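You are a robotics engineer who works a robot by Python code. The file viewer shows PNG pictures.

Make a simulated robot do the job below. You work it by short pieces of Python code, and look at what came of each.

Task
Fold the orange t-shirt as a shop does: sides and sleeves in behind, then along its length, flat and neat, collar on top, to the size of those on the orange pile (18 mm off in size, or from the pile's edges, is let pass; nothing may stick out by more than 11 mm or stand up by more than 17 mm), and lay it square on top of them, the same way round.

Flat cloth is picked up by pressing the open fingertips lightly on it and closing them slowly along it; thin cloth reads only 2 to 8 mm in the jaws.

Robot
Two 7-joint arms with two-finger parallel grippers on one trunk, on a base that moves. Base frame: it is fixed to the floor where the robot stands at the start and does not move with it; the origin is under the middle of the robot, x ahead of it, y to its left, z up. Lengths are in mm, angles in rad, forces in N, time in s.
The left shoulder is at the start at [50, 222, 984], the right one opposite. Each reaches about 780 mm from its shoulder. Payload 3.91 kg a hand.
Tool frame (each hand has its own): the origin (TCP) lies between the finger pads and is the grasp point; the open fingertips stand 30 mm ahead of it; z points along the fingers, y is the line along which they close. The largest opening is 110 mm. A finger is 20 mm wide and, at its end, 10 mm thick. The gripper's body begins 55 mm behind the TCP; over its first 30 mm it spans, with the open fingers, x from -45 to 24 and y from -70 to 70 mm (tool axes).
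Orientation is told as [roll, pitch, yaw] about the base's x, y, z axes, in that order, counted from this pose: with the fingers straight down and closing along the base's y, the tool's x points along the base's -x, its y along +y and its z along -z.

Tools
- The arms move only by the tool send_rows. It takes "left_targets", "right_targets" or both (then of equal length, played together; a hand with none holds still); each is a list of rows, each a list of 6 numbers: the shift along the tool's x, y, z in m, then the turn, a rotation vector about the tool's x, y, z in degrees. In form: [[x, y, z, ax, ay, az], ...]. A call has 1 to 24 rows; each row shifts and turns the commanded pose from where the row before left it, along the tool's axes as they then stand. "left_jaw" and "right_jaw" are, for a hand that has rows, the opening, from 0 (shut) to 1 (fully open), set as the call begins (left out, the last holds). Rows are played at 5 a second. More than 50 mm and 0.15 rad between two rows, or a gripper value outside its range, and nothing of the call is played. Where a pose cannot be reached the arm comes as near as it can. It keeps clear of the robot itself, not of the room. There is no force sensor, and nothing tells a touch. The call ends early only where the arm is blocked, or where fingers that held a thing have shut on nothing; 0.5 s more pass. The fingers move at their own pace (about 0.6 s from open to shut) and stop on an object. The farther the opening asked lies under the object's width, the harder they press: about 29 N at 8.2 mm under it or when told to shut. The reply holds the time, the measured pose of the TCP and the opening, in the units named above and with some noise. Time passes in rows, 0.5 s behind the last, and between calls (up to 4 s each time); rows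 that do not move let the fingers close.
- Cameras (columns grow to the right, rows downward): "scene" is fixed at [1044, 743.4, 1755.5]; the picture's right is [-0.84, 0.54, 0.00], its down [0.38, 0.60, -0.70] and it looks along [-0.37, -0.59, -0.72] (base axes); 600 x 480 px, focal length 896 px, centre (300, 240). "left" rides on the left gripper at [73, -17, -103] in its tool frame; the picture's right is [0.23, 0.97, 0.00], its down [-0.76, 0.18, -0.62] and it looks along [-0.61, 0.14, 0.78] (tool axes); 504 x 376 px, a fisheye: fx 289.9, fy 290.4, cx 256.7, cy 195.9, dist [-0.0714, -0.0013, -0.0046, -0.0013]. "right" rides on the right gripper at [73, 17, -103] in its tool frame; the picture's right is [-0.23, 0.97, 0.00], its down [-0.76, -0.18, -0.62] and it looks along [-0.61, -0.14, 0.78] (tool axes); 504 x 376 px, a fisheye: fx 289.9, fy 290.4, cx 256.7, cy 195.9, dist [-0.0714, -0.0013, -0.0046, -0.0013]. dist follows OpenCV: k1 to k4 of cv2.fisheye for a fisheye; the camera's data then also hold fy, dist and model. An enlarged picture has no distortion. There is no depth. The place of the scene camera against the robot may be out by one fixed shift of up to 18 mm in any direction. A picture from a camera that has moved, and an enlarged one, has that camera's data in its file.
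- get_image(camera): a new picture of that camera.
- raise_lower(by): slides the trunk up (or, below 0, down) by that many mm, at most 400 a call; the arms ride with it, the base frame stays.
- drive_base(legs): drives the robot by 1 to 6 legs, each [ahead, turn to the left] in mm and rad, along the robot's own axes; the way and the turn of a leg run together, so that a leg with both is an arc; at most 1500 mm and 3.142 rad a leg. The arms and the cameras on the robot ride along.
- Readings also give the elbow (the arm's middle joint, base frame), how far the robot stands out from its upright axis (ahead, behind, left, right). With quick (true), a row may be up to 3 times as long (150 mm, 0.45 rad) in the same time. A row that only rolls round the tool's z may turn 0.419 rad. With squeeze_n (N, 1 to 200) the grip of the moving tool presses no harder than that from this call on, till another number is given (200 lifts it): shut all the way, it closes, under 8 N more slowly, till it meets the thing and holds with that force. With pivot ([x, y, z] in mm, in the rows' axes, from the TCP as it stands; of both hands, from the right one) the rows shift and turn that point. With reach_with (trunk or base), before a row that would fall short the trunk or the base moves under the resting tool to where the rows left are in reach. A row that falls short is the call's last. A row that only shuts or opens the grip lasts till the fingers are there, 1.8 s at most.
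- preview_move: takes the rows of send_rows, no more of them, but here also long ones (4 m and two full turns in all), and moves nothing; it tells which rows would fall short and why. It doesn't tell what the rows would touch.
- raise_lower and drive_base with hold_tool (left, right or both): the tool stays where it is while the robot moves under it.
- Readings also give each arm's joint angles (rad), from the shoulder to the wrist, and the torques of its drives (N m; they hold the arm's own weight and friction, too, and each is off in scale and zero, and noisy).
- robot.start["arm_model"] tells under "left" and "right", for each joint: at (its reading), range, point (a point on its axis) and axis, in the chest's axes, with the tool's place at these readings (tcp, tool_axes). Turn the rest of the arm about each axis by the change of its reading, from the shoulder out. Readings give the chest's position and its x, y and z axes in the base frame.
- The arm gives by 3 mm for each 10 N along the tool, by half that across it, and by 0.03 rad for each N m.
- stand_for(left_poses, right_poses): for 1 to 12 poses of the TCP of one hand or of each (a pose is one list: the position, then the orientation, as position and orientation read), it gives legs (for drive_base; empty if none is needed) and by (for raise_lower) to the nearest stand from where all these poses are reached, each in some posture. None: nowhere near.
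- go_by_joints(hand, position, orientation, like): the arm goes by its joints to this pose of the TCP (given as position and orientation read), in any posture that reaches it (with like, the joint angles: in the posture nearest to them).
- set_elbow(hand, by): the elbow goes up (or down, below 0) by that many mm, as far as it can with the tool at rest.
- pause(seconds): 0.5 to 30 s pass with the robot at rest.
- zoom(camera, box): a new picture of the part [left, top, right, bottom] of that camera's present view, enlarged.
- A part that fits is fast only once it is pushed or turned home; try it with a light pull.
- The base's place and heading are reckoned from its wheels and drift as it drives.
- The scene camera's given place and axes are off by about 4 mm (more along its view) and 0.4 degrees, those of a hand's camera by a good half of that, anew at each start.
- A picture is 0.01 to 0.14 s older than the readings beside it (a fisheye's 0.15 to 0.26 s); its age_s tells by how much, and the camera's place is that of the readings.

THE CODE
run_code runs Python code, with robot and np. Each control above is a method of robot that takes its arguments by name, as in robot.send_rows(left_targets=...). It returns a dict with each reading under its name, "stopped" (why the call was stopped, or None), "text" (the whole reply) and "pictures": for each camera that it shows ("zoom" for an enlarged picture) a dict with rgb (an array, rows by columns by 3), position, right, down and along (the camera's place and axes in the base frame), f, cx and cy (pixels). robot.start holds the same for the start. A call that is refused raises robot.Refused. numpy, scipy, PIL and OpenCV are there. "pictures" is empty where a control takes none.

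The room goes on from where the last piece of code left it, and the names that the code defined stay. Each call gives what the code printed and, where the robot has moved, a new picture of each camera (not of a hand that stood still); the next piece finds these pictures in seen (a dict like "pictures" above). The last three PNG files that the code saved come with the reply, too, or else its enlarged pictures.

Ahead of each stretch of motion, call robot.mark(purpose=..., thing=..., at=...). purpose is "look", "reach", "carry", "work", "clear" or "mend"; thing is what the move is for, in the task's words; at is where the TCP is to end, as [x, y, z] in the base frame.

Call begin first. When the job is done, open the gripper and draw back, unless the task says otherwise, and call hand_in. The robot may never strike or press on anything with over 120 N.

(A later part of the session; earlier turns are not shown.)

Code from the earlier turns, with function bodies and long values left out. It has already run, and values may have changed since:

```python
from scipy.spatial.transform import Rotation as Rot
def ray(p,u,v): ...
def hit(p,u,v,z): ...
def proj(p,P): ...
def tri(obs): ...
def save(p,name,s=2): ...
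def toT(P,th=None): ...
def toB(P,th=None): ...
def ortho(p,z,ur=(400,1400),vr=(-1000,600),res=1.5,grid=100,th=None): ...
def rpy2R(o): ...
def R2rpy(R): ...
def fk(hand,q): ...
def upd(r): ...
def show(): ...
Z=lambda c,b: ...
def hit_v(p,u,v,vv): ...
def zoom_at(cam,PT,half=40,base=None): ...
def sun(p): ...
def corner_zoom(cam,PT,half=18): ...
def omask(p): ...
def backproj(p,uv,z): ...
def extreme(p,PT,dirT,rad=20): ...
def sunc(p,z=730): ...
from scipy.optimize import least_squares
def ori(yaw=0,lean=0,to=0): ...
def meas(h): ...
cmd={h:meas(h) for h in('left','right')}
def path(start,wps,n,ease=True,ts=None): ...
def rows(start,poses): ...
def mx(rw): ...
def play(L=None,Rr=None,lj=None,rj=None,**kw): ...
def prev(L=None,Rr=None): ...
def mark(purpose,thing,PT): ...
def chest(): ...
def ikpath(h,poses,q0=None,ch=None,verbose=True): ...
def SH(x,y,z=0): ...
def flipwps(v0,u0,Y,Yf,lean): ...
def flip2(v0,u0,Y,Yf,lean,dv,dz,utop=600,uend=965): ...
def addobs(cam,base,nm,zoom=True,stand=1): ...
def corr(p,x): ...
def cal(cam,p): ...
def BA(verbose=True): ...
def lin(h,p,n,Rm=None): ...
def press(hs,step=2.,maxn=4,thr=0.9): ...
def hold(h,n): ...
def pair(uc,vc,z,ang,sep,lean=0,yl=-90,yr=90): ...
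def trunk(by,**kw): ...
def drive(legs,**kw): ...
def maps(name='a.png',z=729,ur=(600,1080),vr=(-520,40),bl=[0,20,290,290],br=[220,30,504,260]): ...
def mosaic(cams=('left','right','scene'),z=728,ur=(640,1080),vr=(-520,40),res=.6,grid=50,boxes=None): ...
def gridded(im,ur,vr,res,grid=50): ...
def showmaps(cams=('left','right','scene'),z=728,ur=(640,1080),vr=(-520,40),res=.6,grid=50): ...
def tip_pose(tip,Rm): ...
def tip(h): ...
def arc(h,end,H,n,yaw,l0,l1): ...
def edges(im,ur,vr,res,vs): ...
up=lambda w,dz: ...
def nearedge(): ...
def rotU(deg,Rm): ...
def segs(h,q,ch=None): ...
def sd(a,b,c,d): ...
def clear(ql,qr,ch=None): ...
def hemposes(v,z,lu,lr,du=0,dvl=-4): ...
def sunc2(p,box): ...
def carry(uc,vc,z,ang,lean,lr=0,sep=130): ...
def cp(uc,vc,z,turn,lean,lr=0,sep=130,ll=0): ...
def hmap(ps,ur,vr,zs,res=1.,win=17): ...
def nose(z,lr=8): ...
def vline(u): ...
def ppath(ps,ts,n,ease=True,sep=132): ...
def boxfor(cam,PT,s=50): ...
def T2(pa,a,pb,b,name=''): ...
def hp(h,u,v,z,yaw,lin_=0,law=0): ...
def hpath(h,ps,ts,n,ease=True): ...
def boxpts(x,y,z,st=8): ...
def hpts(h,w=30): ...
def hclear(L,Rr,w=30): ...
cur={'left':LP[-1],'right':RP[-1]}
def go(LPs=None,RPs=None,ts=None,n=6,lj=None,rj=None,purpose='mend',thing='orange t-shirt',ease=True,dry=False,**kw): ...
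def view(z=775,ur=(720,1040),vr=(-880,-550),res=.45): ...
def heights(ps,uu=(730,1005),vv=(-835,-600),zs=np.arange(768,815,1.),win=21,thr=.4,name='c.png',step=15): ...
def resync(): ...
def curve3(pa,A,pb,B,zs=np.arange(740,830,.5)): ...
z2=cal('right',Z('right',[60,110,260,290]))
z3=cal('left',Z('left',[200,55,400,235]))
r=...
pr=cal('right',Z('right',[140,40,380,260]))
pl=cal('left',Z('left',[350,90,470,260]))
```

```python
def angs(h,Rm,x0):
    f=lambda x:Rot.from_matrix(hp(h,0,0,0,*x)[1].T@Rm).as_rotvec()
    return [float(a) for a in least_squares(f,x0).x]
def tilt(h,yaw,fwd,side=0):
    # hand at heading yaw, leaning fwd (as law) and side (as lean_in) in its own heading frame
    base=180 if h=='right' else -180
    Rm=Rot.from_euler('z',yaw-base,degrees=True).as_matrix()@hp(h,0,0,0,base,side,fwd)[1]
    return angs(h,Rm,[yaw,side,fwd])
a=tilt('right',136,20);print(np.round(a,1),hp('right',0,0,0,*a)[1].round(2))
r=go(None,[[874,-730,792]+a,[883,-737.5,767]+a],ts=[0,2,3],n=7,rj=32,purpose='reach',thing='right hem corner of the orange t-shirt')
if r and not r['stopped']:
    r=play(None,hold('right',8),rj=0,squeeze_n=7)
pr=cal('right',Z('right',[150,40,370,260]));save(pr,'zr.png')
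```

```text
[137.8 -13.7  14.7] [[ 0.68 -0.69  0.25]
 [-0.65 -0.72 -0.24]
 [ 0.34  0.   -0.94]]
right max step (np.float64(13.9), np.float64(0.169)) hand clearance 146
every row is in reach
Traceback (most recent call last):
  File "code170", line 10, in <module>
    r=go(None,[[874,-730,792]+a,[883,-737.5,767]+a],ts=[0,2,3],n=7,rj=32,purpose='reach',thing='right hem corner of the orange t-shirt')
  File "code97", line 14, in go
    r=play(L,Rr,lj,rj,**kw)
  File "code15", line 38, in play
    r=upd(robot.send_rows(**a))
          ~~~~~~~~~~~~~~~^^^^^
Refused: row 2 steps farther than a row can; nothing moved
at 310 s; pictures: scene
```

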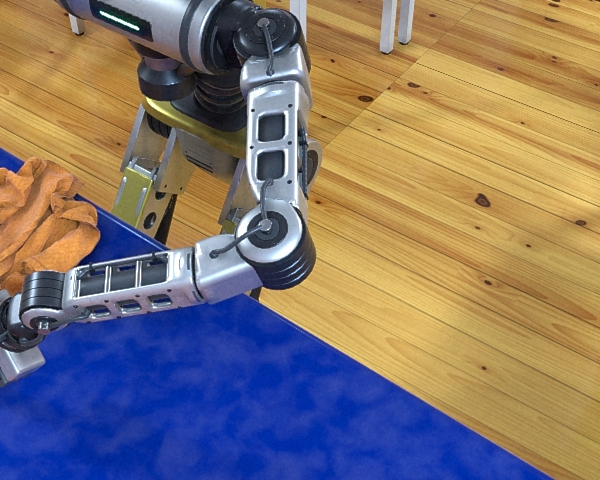

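```python
_go=go
def go(LPs=None,RPs=None,ts=None,n=6,*a,**kw):
    t=ts or list(range(len(LPs or RPs)+1));ease=kw.get('ease',True)
    while n<24:
        ms=[mx(rows(cmd[h],hpath(h,[cur[h]]+P,t,n,ease))) for h,P in(('left',LPs),('right',RPs)) if P]
        if all(m[0]<49 and m[1]<.147 for m in ms): break
        n+=1
    return _go(LPs,RPs,ts,n,*a,**kw)
r=go(None,[[874,-730,792]+a,[883,-737.5,767]+a],ts=[0,2,3],n=8,rj=32,purpose='reach',thing='right hem corner of the orange t-shirt')
if r and not r['stopped']:
    r=play(None,hold('right',8),rj=0,squeeze_n=7)
pr=cal('right',Z('right',[150,40,370,260]));save(pr,'zr.png')
```

```text
right max step (np.float64(10.8), np.float64(0.136)) hand clearance 146
every row is in reach
right T [ 875.6 -730.   797.2] err [0.  0.3 2. ] ang 0.16 w 31.4 tq [9.75, 0.25, 6.46, -1.04, -0.52, -0.24, -0.06]
right T [ 876.1 -731.3  797.2] err [ 0.5 -0.9  2. ] ang 0.28 w 2.6 tq [9.74, -0.52, 6.45, -0.72, -0.27, 0.1, -0.04]
at 316 s; pictures: scene, right, zr.png
```

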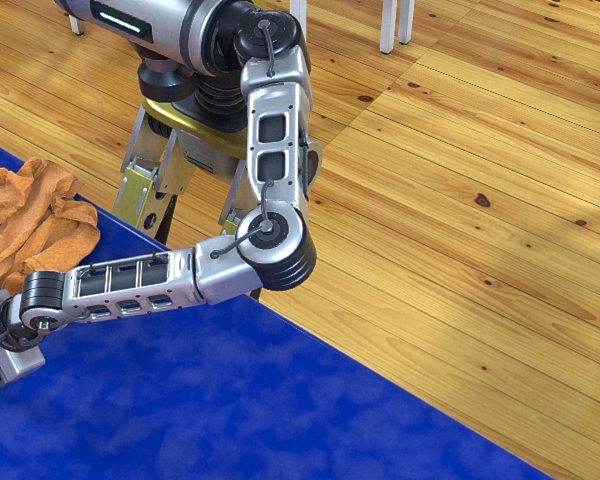

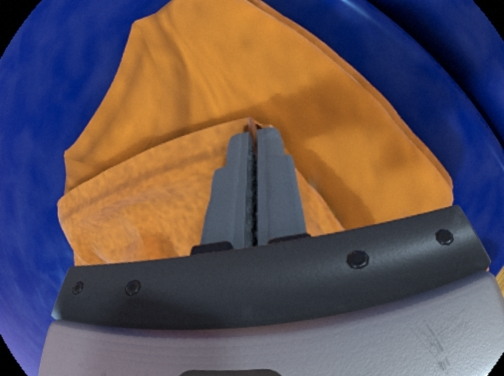

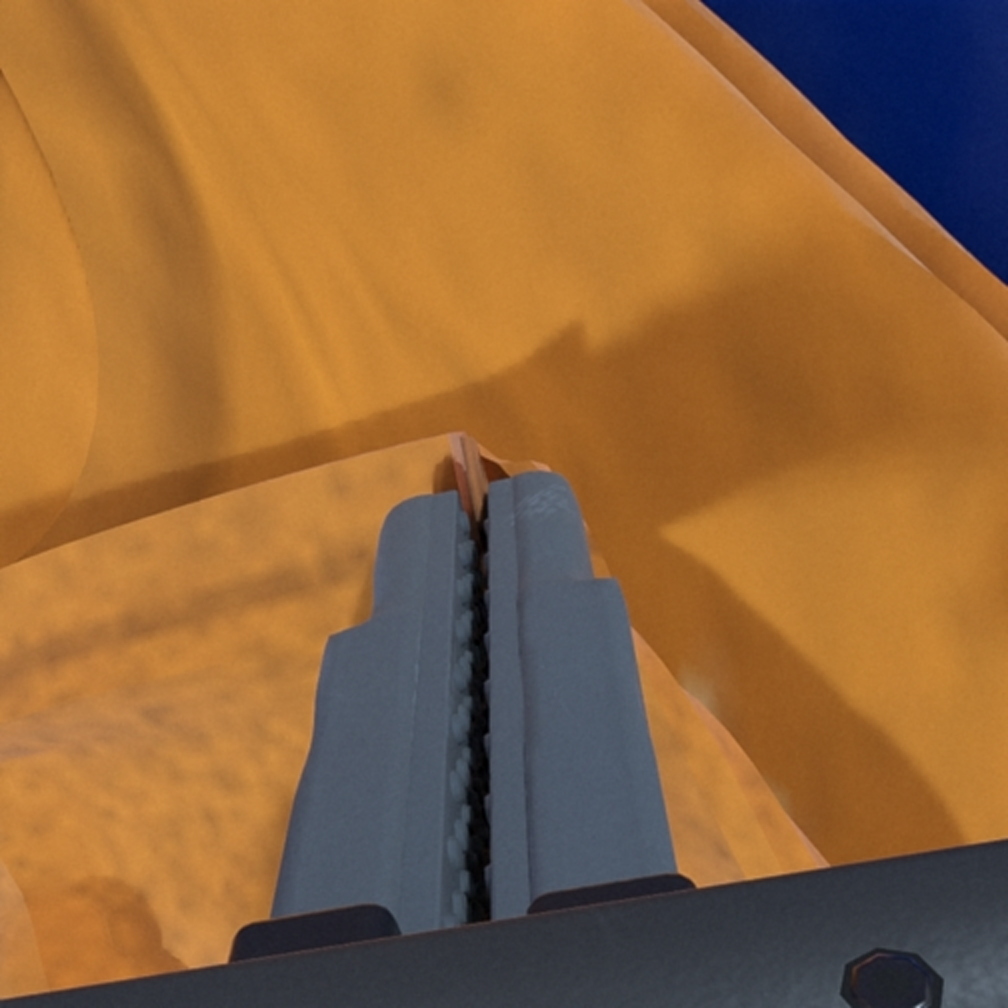

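```python
LP=[[932,-455,790,-180,35,25],[905,-385,870,-180,35,25],[840,-250,950,-180,35,25],[770,-215,950,-180,35,25],[755,-248,885,-180,35,25]]
RP=[[888,-742,800,148,-2,17],[895,-708,870,175,30,24],[840,-575,950,180,35,25],[770,-540,950,180,35,25],[755,-573,885,180,35,25]]
ts=[0,1.3,3.3,6,7.6,9]
L=hpath('left',[cur['left']]+LP,ts,24);Rr=hpath('right',[cur['right']]+RP,ts,24)
print([int(np.linalg.norm((a[0]+30*a[1][:,2])-(b[0]+30*b[1][:,2]))) for a,b in zip(L,Rr)])
o=ikpath('left',L[3::4]);o=ikpath('right',Rr[3::4])
go(LP,RP,ts,24,dry=True)
```

```text
[271, 275, 279, 284, 290, 297, 304, 311, 318, 325, 329, 329, 328, 326, 324, 325, 325, 325, 325, 324, 325, 325, 324, 325]
left [ 923. -444.  801.] e 0.0 [ 1.3   0.75 -1.57  1.64  1.51 -0.68 -2.48] elbow [ 663. -128.  994.]
left [ 907. -398.  863.] e 0.0 [ 1.38  0.92 -1.5   1.77  1.64 -0.8  -2.54] elbow [ 632.  -92. 1022.]
left [ 871. -305.  938.] e 0.0 [ 1.46  1.21 -1.36  1.86  1.88 -1.02 -2.74] elbow [ 560.  -47. 1047.]
left [ 810. -219.  972.] e 0.0 [ 1.46  1.51 -1.26  1.91  2.08 -1.17 -2.95] elbow [ 474.  -25. 1059.]
left [ 753. -201.  964.] e 0.1 [ 2.09  1.73 -1.87  2.05  2.08 -1.25 -2.99] elbow [ 414.  -25. 1038.]
left [ 745. -231.  907.] e 0.0 [ 2.15  1.77 -2.11  2.17  1.96 -1.07 -2.98] elbow [ 407.  -27. 1026.]
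right [ 878. -739.  819.] e 0.0 [ 1.68  0.79 -1.9   1.88  1.26 -1.28 -1.33] elbow [ 682. -959. 1075.]
right [ 883. -737.  870.] e 0.0 [ 1.66  1.07 -1.76  1.94  1.51 -0.93 -2.08] elbow [  621. -1014.  1068.]
right [ 870. -669.  938.] e 0.0 [ 1.7   1.02 -1.64  2.    1.65 -0.87 -2.24] elbow [  632. -1005.  1078.]
right [ 811. -579.  972.] e 0.0 [ 1.79  0.83 -1.6   2.18  1.47 -0.91 -1.8 ] elbow [ 671. -966. 1103.]
right [ 753. -561.  964.] e 0.0 [ 1.79  0.79 -1.59  2.38  1.31 -0.96 -1.52] elbow [ 678. -958. 1105.]
right [ 745. -590.  907.] e 0.0 [ 1.65  0.92 -1.69  2.46  1.1  -0.89 -1.54] elbow [ 656. -986. 1070.]
left max step (np.float64(36.4), np.float64(0.0)) right max step (np.float64(36.5), np.float64(0.21)) hand clearance 153
every row is in reach
at 316 s; pictures: scene
```

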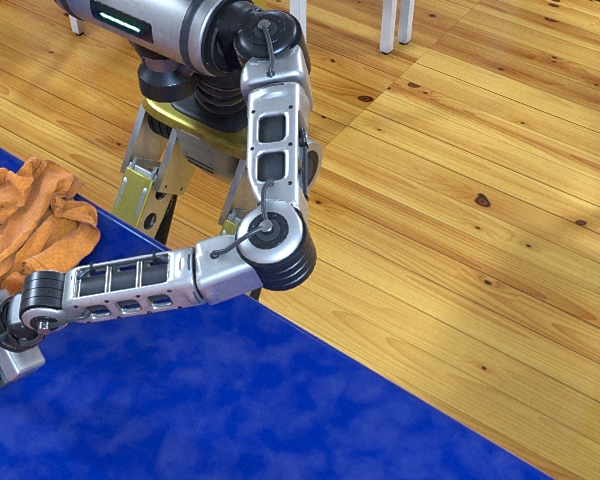

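```python
r=go(LP[:3],RP[:3],[0,1.3,4,6.2],14,lj=0,rj=0,purpose='work',thing='orange t-shirt',squeeze_n=20)
save(robot.get_image(camera='scene')['pictures']['scene'],'s.png')
```

```text
left max step (np.float64(27.0), np.float64(0.0)) right max step (np.float64(26.7), np.float64(0.146)) hand clearance 154
every row is in reach
left T [ 828.9 -232.8  971.9] err [-0.7 -0.1 -0.4] ang 0.36 w 2.6 tq [8.25, 1.52, 6.7, 0.19, 0.32, 0.44, 0.1]
right T [ 829.6 -593.   972.6] err [ 0.  -0.7  0.3] ang 0.26 w 2.3 tq [8.6, -1.03, 8.68, -1.84, -0.32, 0.8, -0.12]
at 321 s; pictures: scene, right, left, s.png
```

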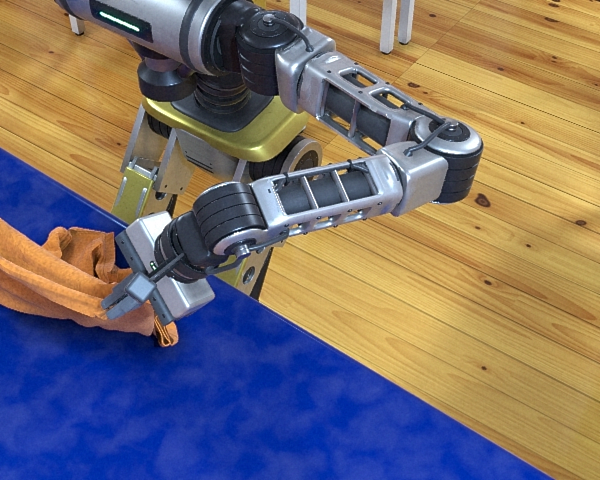

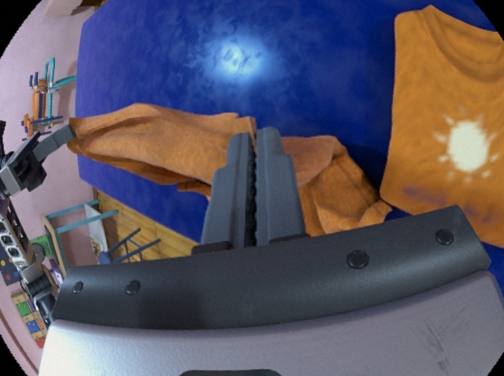

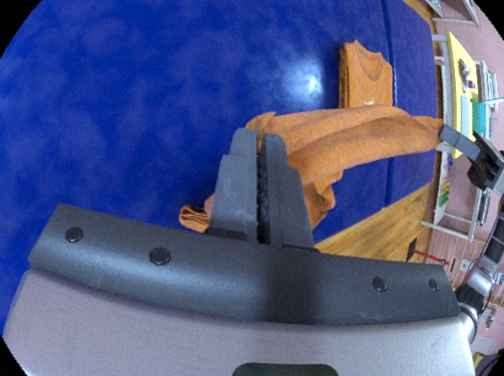

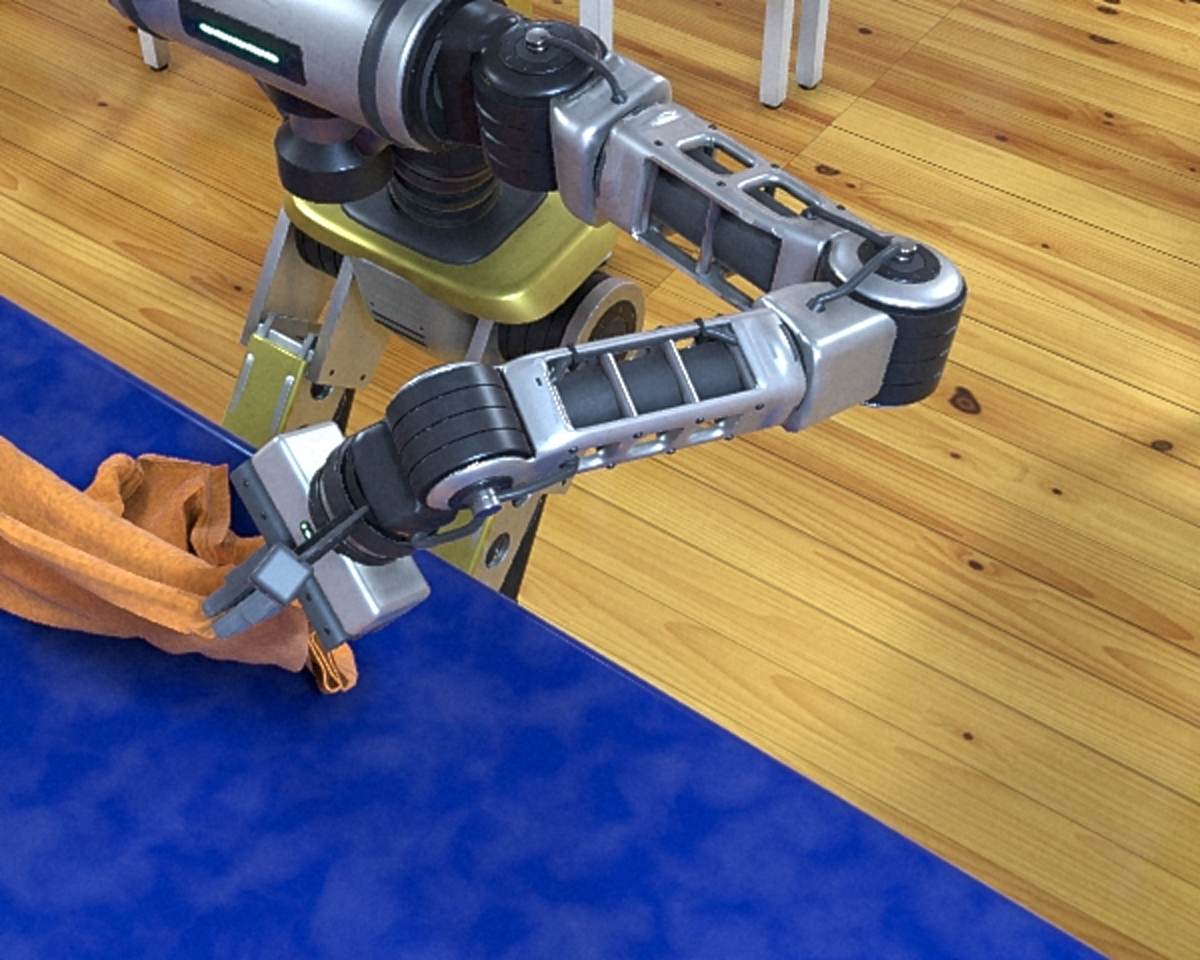

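```python
LP=[[830,-247,1100,-180,35,45],[795,-245,1265,-180,35,60]]
RP=[[830,-575,1100,180,35,45],[795,-577,1265,180,35,60]]
L=hpath('left',[cur['left']]+LP,[0,1,2],12);Rr=hpath('right',[cur['right']]+RP,[0,1,2],12)
o=ikpath('left',L[3::4]);o=ikpath('right',Rr[3::4])
r=go(LP,RP,None,11,lj=0,rj=0,purpose='work',thing='orange t-shirt')
save(robot.get_image(camera='scene')['pictures']['scene'],'s.png')
```

```text
left [ 821. -231. 1053.] e 0.0 [ 1.52  1.49 -1.1   1.93  2.06 -1.17 -2.91] elbow [ 480.  -26. 1065.]
left [ 799. -229. 1185.] e 0.0 [ 1.69  1.43 -0.88  1.87  2.05 -1.29 -2.85] elbow [ 493.  -28. 1078.]
left [ 774. -228. 1277.] e 0.0 [ 1.87  1.28 -0.75  1.74  1.98 -1.47 -2.79] elbow [ 527.  -38. 1102.]
right [ 821. -592. 1053.] e 0.0 [ 1.97  0.88 -1.55  2.19  1.5  -0.94 -1.86] elbow [ 651. -977. 1138.]
right [ 799. -593. 1185.] e 0.0 [ 2.2   0.84 -1.4   2.13  1.58 -1.07 -1.91] elbow [ 630. -971. 1187.]
right [ 774. -594. 1277.] e 0.0 [ 2.36  0.78 -1.3   1.98  1.67 -1.18 -1.99] elbow [ 615. -958. 1222.]
left max step (np.float64(37.6), np.float64(0.077)) right max step (np.float64(37.6), np.float64(0.077)) hand clearance 294
every row is in reach
left T [ 772.8 -227.3 1276.6] err [-0.9  0.5 -0.7] ang 0.41 w 2.6 tq [5.63, -2.47, 4.45, -0.89, 0.0, 0.91, -0.07]
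right T [ 773.9 -595.5 1277.8] err [ 0.2 -1.3  0.5] ang 0.18 w 2.3 tq [6.11, -1.35, 5.76, -3.91, -1.17, 0.76, -0.01]
at 324 s; pictures: scene, right, left, s.png
```

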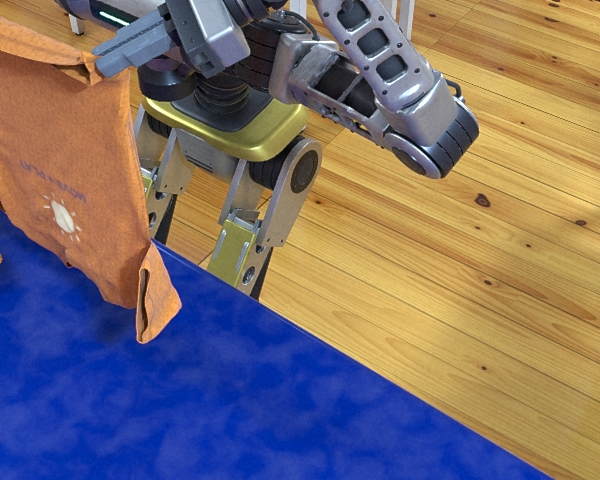

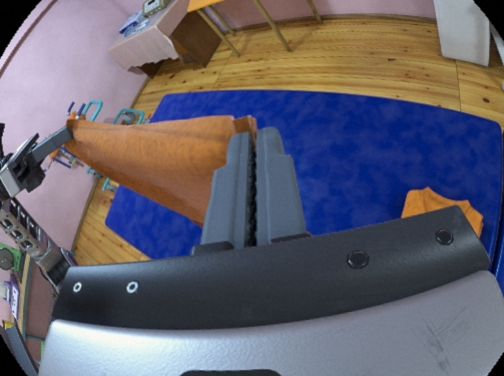

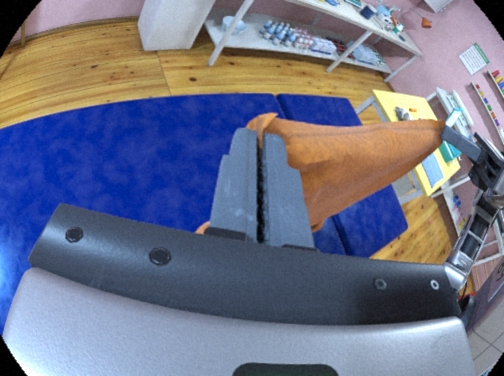

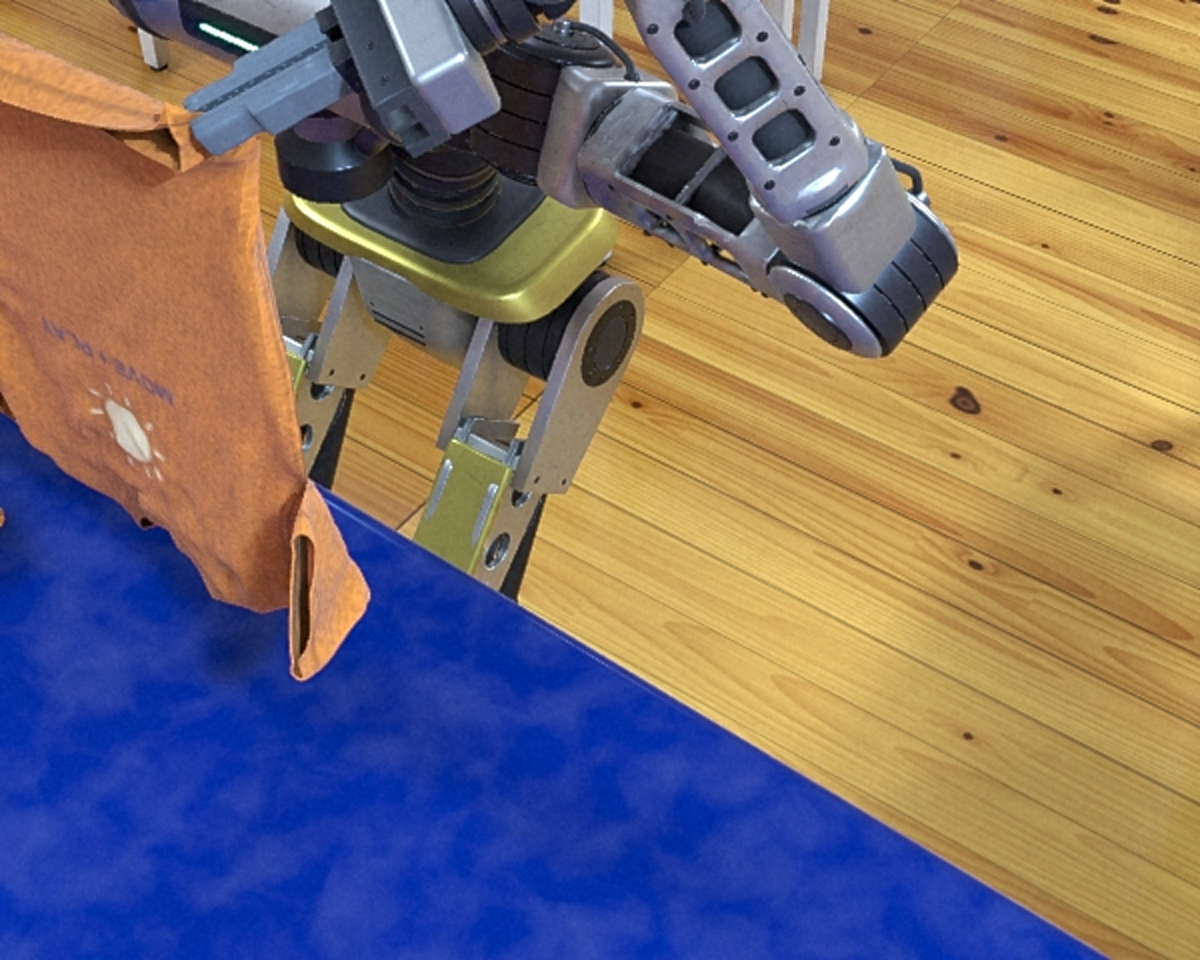

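```python
s1=Z('scene',[0,170,220,370]);save(s1,'zl.png')
s2=Z('scene',[0,0,170,140]);save(s2,'zr.png')
save(cal('left',Z('left',[230,90,470,250])),'c.png')
```

```text
at 328 s; pictures: zl.png, zr.png, c.png
```

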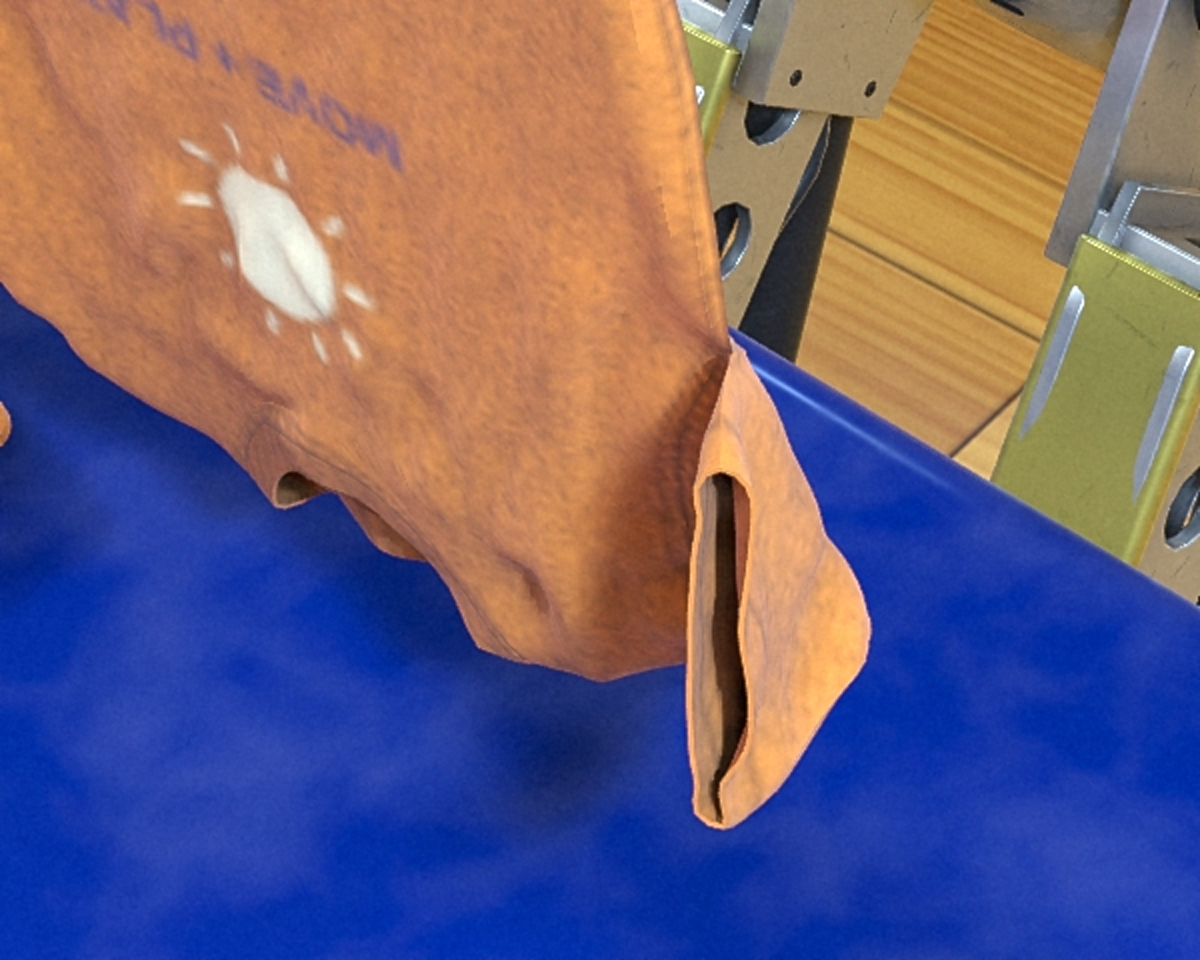

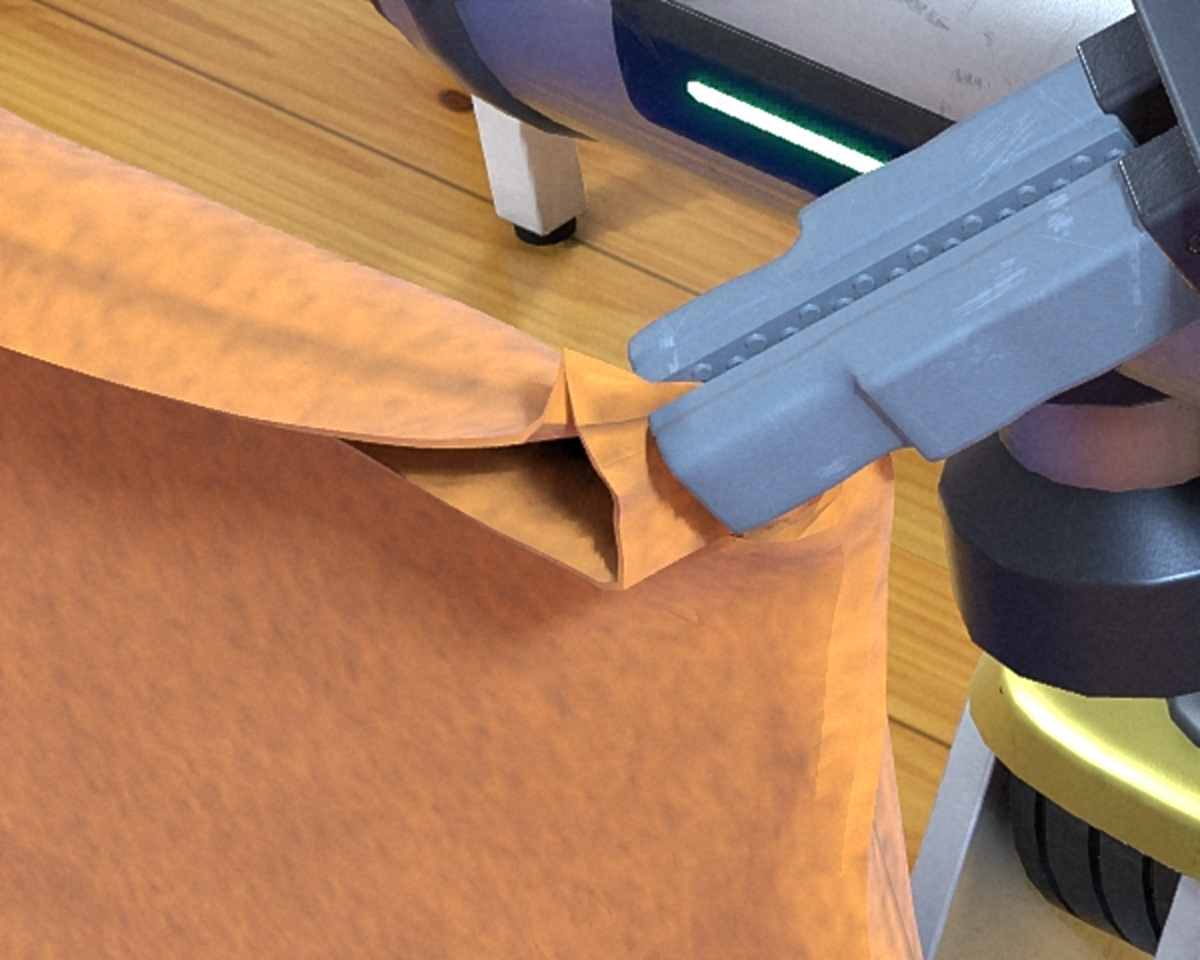

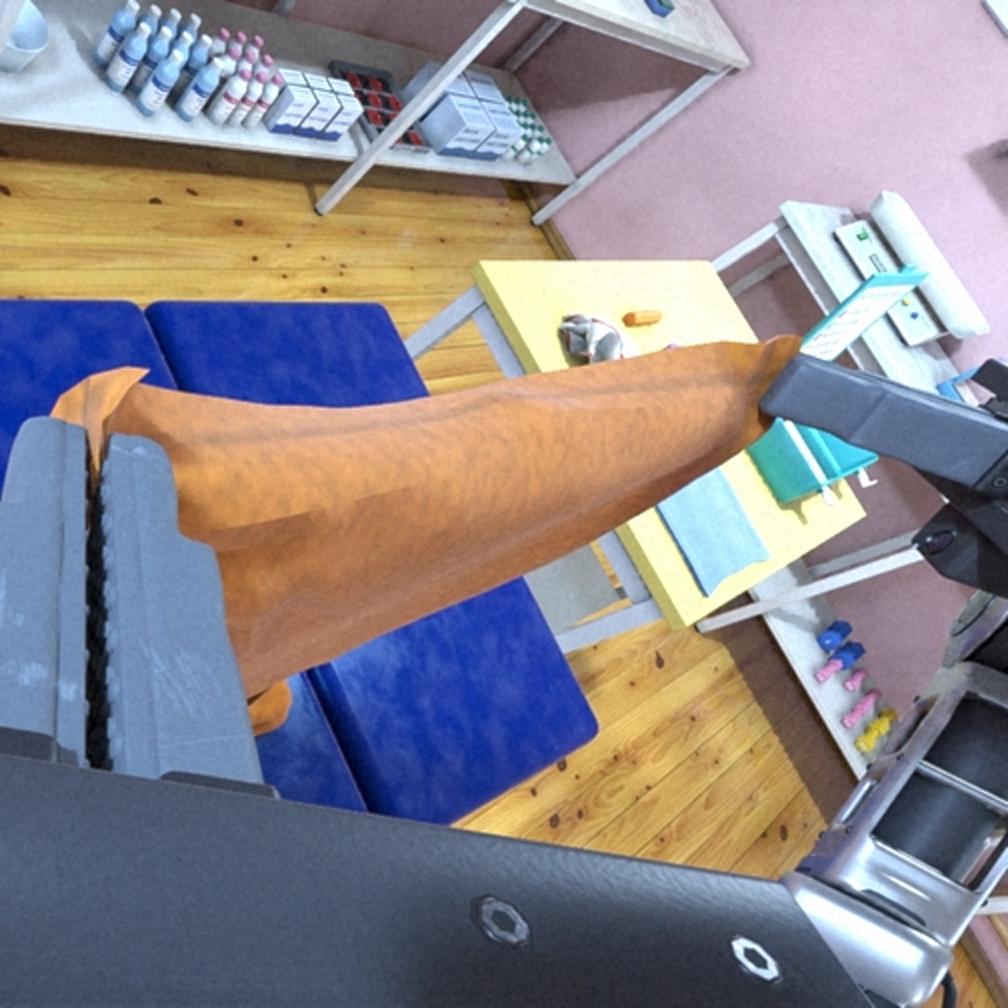

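```python
mark('work','orange t-shirt',[535,-410,1265])
drive([[-262,0]])
for h in cmd: cmd[h]=meas(h)
def recur():
    for h in cur:
        cur[h][3:]=angs(h,cmd[h][1],cur[h][3:])
    resync()
recur();print(cur)
save(robot.get_image(camera='scene')['pictures']['scene'],'s.png')
```

```text
left [ 518.5 -235.1 1276.9] [-0.5  0.1 -0.5] 2.6
right [ 518.9 -602.6 1277.7] [ 0.3 -1.   0.4] 2.3
base [ 147.4 -550.8] 0.028
{'left': [539.7611102128282, -252.35159923127404, 1264.6780456186104, -179.92634449566, 35.07474246191628, 60.14565361008884], 'right': [540.1529275957882, -585.3925014992676, 1265.3498929018176, 180.0389692504033, 34.948168878835624, 59.851781975102654]}
at 330 s; pictures: scene, right, left, s.png
```

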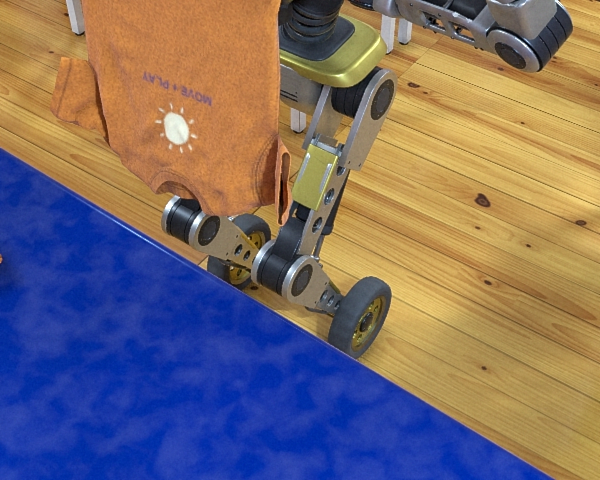

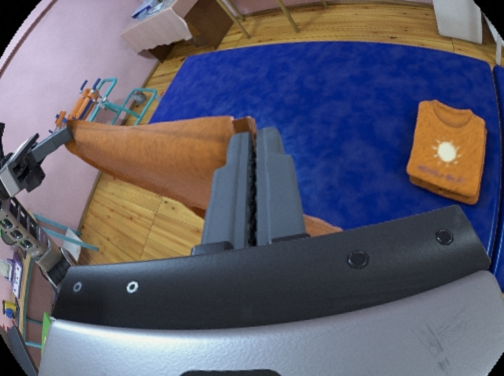

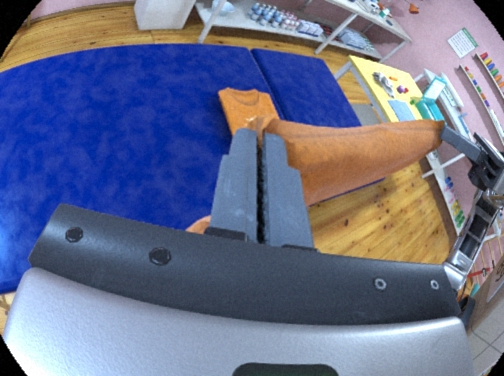

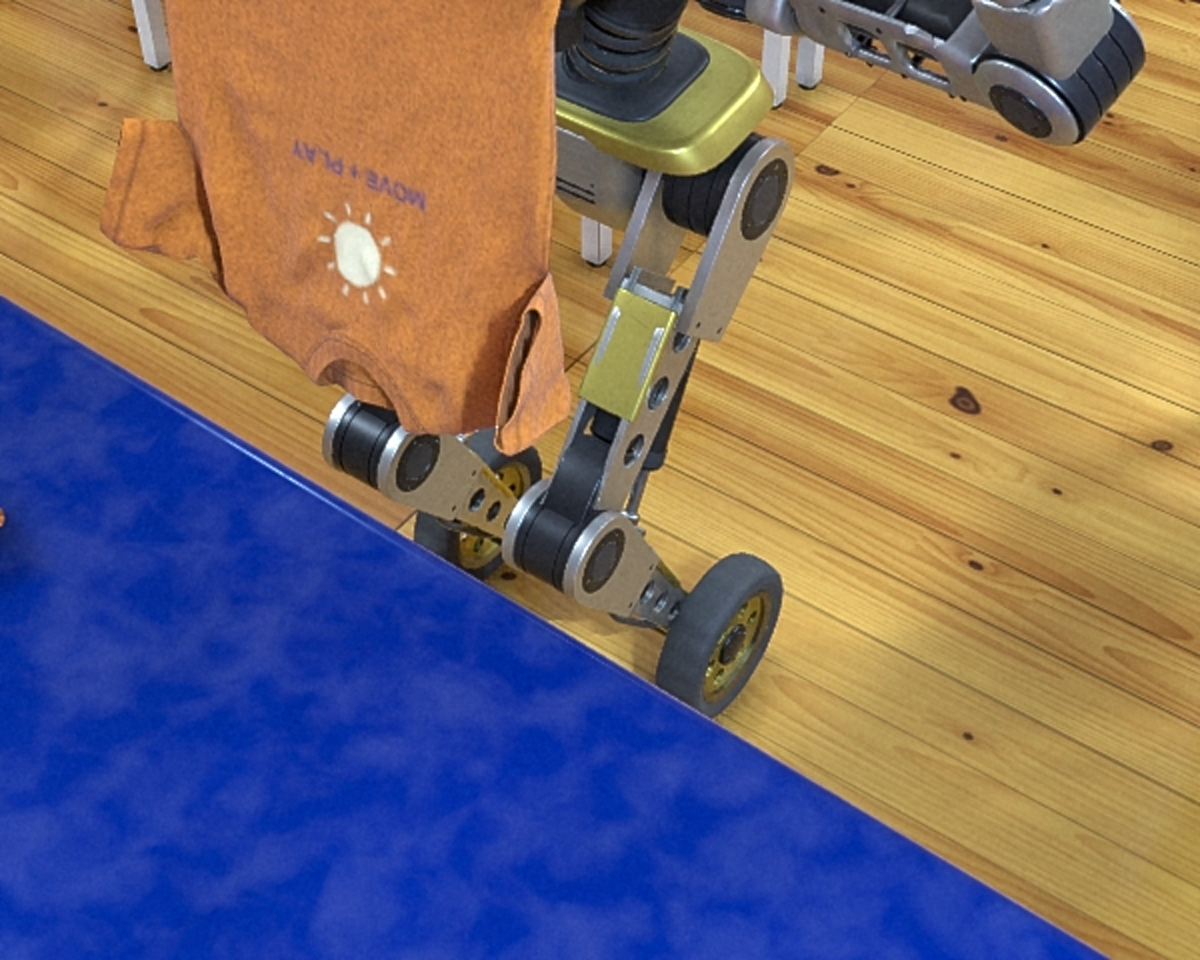

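```python
LP=[[495,-245,1180,-180,35,48],[490,-243,1030,-180,35,30],[560,-242,985,-180,35,30],[690,-242,945,-180,35,35],[800,-242,820,-180,35,40]]
RP=[[p[0],p[1]-d,p[2],180,p[4],p[5]] for p,d in zip(LP,(336,338,338,338,338))]
ts=[0,1.1,2.6,3.7,5.4,7.4]
L=hpath('left',[cur['left']]+LP,ts,24);Rr=hpath('right',[cur['right']]+RP,ts,24)
o=ikpath('left',L[3::4]);o=ikpath('right',Rr[3::4])
r=go(LP,RP,ts,24,lj=0,rj=0,purpose='work',thing='orange t-shirt')
save(robot.get_image(camera='scene')['pictures']['scene'],'s.png')
```

```text
left [ 482. -229. 1221.] e 0.0 [ 1.92  1.49 -0.91  1.9   2.15 -1.45 -2.76] elbow [ 216.  -32. 1084.]
left [ 477. -226. 1093.] e 0.0 [ 1.79  1.68 -1.16  2.06  2.22 -1.38 -2.82] elbow [ 166.  -31. 1064.]
left [ 548. -225. 1006.] e 0.0 [ 1.61  1.56 -1.32  1.95  2.1  -1.17 -2.96] elbow [ 205.  -31. 1065.]
left [ 670. -225.  968.] e 6.9 [ 0.85  0.95 -0.35  1.57  1.57 -1.43 -2.99] elbow [329. -86. 956.]
left [ 746. -225.  900.] e 36.8 [ 1.06  0.95 -0.85  1.39  1.57 -1.03 -2.99] elbow [352. -91. 979.]
left [ 784. -225.  839.] e 53.9 [ 1.14  0.89 -1.15  1.27  1.57 -0.76 -2.99] elbow [ 370. -103.  982.]
right [ 482. -599. 1221.] e 0.0 [ 2.36  0.84 -1.32  2.16  1.75 -1.18 -1.82] elbow [ 352. -977. 1215.]
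right [ 477. -598. 1093.] e 0.0 [ 2.16  0.91 -1.45  2.36  1.72 -1.06 -1.67] elbow [ 369. -991. 1172.]
right [ 548. -597. 1006.] e 0.0 [ 1.92  0.88 -1.64  2.25  1.49 -0.9  -1.79] elbow [ 398. -985. 1128.]
right [ 670. -597.  968.] e 0.0 [ 1.76  0.74 -1.69  1.83  1.47 -0.74 -2.13] elbow [ 433. -954. 1101.]
right [ 746. -597.  900.] e 0.0 [ 1.58  0.61 -1.71  1.5   1.5  -0.57 -2.39] elbow [ 460. -920. 1060.]
right [ 784. -597.  839.] e 0.0 [ 1.43  0.5  -1.68  1.25  1.58 -0.47 -2.63] elbow [ 471. -891. 1019.]
left max step (np.float64(39.5), np.float64(0.094)) right max step (np.float64(39.4), np.float64(0.094)) hand clearance 302
left hand would fall short: row 16, 17, 18, 19, 20, 21, 22, 23, 24 (row 16: joint 7 at its end (1 is at the shoulder); short by 12.0 mm and 0.017 rad; another posture of the arm reaches the last pose; with reach_with the robot looks for a place from which the rows are in reach)
at 334 s; pictures: scene, s.png
```

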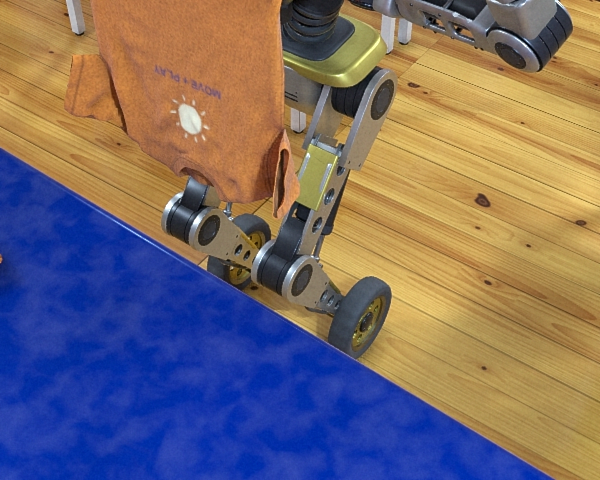

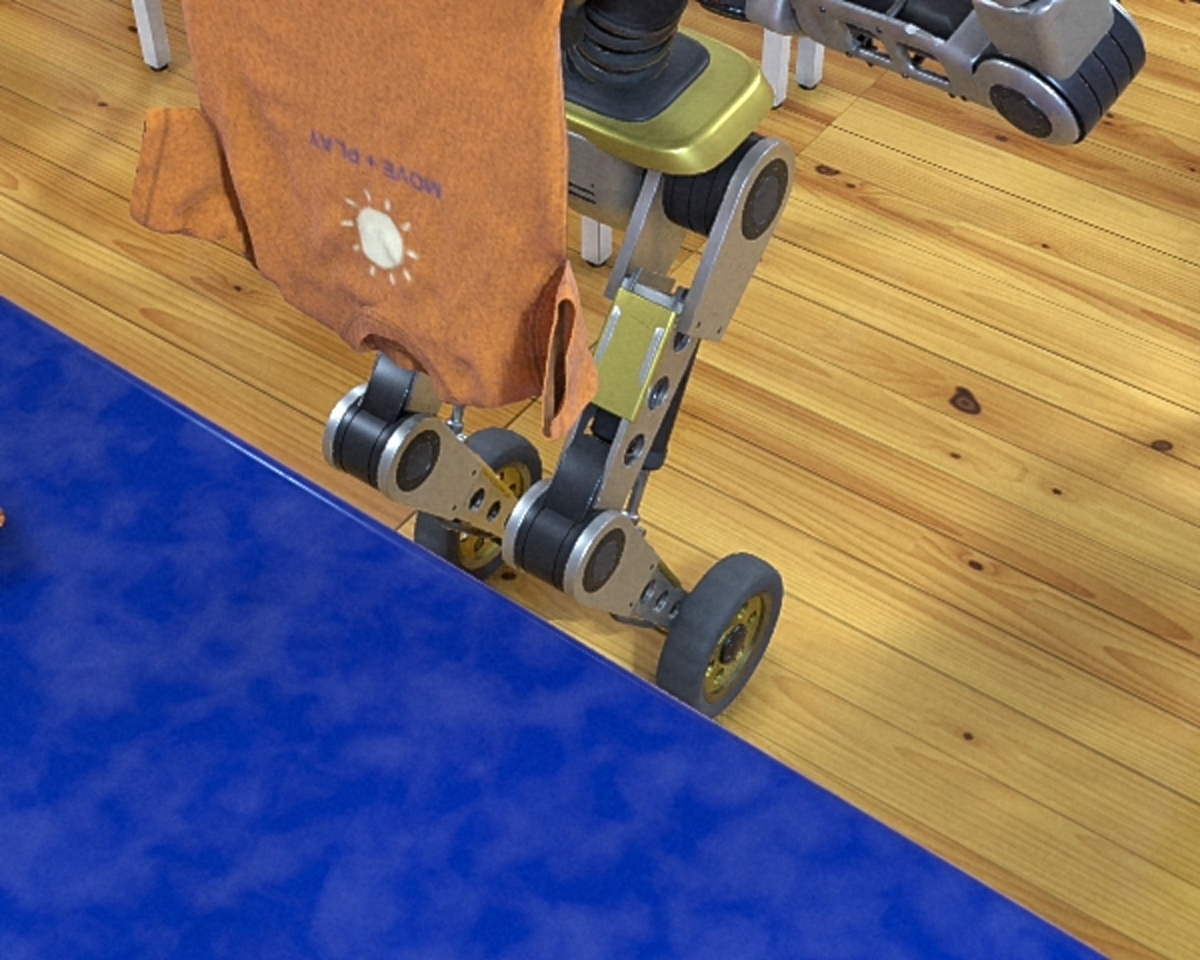

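```python
for yaw,ln,lw in ((-180,15,40),(-172,20,40),(-165,25,40),(-180,5,40),(-172,15,35),(-165,20,30)):
    LP=[[495,-245,1180,-180,33,48],[490,-243,1030,-178,28,30],[560,-242,985,(-178+yaw)/2,(28+ln)/2,30],[690,-242,945,yaw,ln,(30+lw)/2],[800,-242,820,yaw,ln,lw]]
    L=hpath('left',[cur['left']]+LP,ts,24)
    o=ikpath('left',L,verbose=False);print(yaw,ln,lw,np.round(o[-1][0],2),round(max(x[1] for x in o),1),round(min(x[0][6] for x in o),2));prev(L,None)
```

```text
-180 15 40 [ 1.37  0.87 -1.5   1.23  1.53 -0.71 -2.93] 0.0 -2.93
every row is in reach
-172 20 40 [ 1.22  0.85 -1.25  1.17  1.59 -0.8  -2.98] 0.0 -2.98
every row is in reach
-165 25 40 [ 1.08  0.8  -0.97  1.11  1.57 -0.91 -2.99] 2.6 -2.99
every row is in reach
-180 5 40 [ 1.29  0.83 -1.35  1.32  1.12 -0.87 -2.62] 0.0 -2.78
every row is in reach
-172 15 35 [ 1.33  0.82 -1.36  1.15  1.52 -0.88 -2.83] 0.0 -2.83
every row is in reach
-165 20 30 [ 1.29  0.74 -1.23  0.98  1.62 -1.03 -2.88] 0.0 -2.88
every row is in reach
at 337 s; pictures: scene
```

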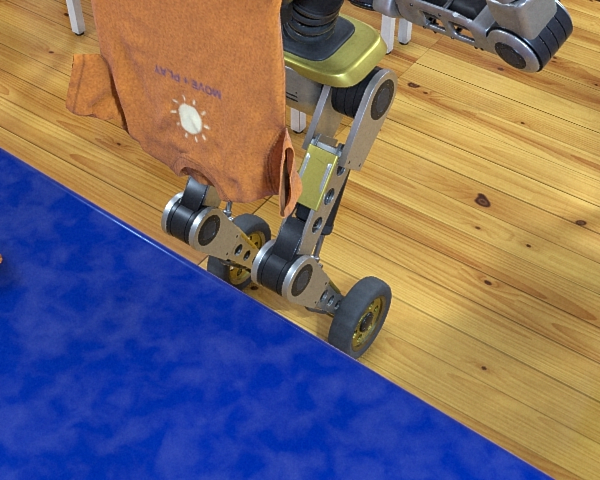

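```python
LP=[[495,-245,1180,-180,33,48],[490,-243,1030,-180,26,30],[560,-242,985,-180,18,30],[690,-242,945,-180,10,35],[800,-242,820,-180,8,40]]
RP=[[p[0],p[1]-d,p[2],180,l,p[5]] for p,d,l in zip(LP,(336,337,337,336,336),(35,33,28,22,20))]
r=go(LP,RP,ts,24,lj=0,rj=0,purpose='work',thing='orange t-shirt')
save(robot.get_image(camera='scene')['pictures']['scene'],'s.png')
```

```text
left max step (np.float64(39.0), np.float64(0.097)) right max step (np.float64(39.3), np.float64(0.094)) hand clearance 242
every row is in reach
left T [ 780.6 -238.1  842.7] err [-0.3 -0.3 -0.1] ang 0.22 w 2.6 tq [14.4, 2.61, 5.99, 0.89, -0.27, 0.54, 0.05]
right T [ 781.7 -588.5  841.2] err [-0.2 -0.2 -0.4] ang 0.14 w 2.3 tq [13.66, 0.29, 8.18, -0.81, -0.71, 0.31, -0.02]
at 342 s; pictures: scene, right, left, s.png
```

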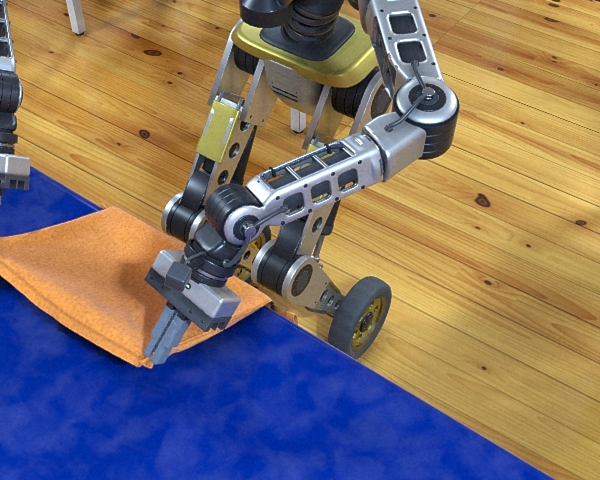

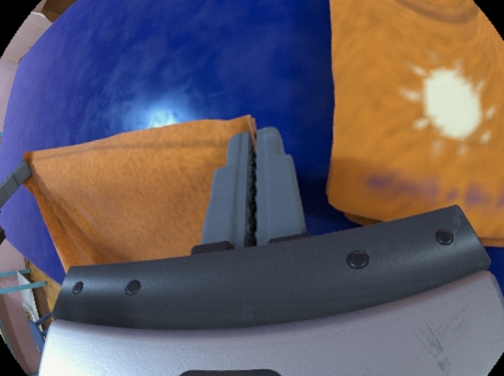

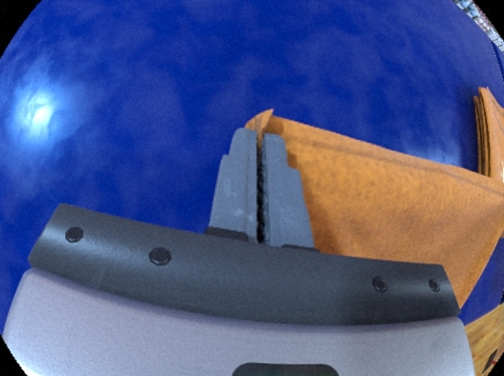

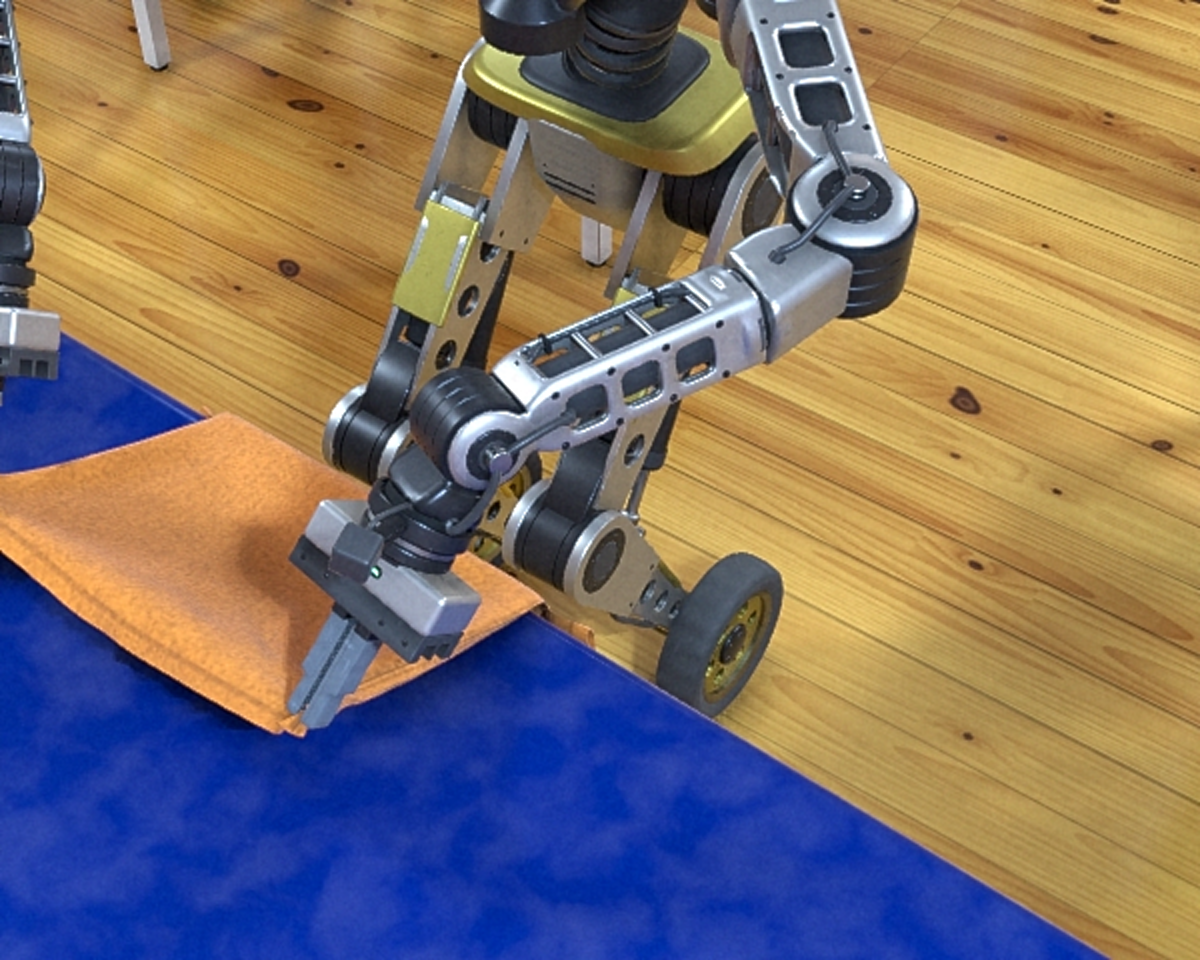

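```python
mark('work','orange t-shirt',[1030,-405,842])
drive([[250,0]])
for h in cmd: cmd[h]=meas(h)
recur();print(cur)
save(robot.get_image(camera='scene')['pictures']['scene'],'s.png')
```

```text
left [1032.6 -231.   842.2] [-0.2  0.3 -0.4] 2.6
right [1033.9 -581.6  840.8] [-0.4  0.2 -0.6] 2.3
base [ 394.4 -545. ] 0.029
{'left': [1051.61041927761, -235.22710348324804, 819.4028631581483, -180.03948899467767, 8.054073835730737, 39.872340977220034], 'right': [1052.0159491011696, -571.3677401229484, 819.1626792831285, 180.19185734094472, 19.86101747407001, 39.92751068804684]}
at 345 s; pictures: scene, right, left, s.png
```

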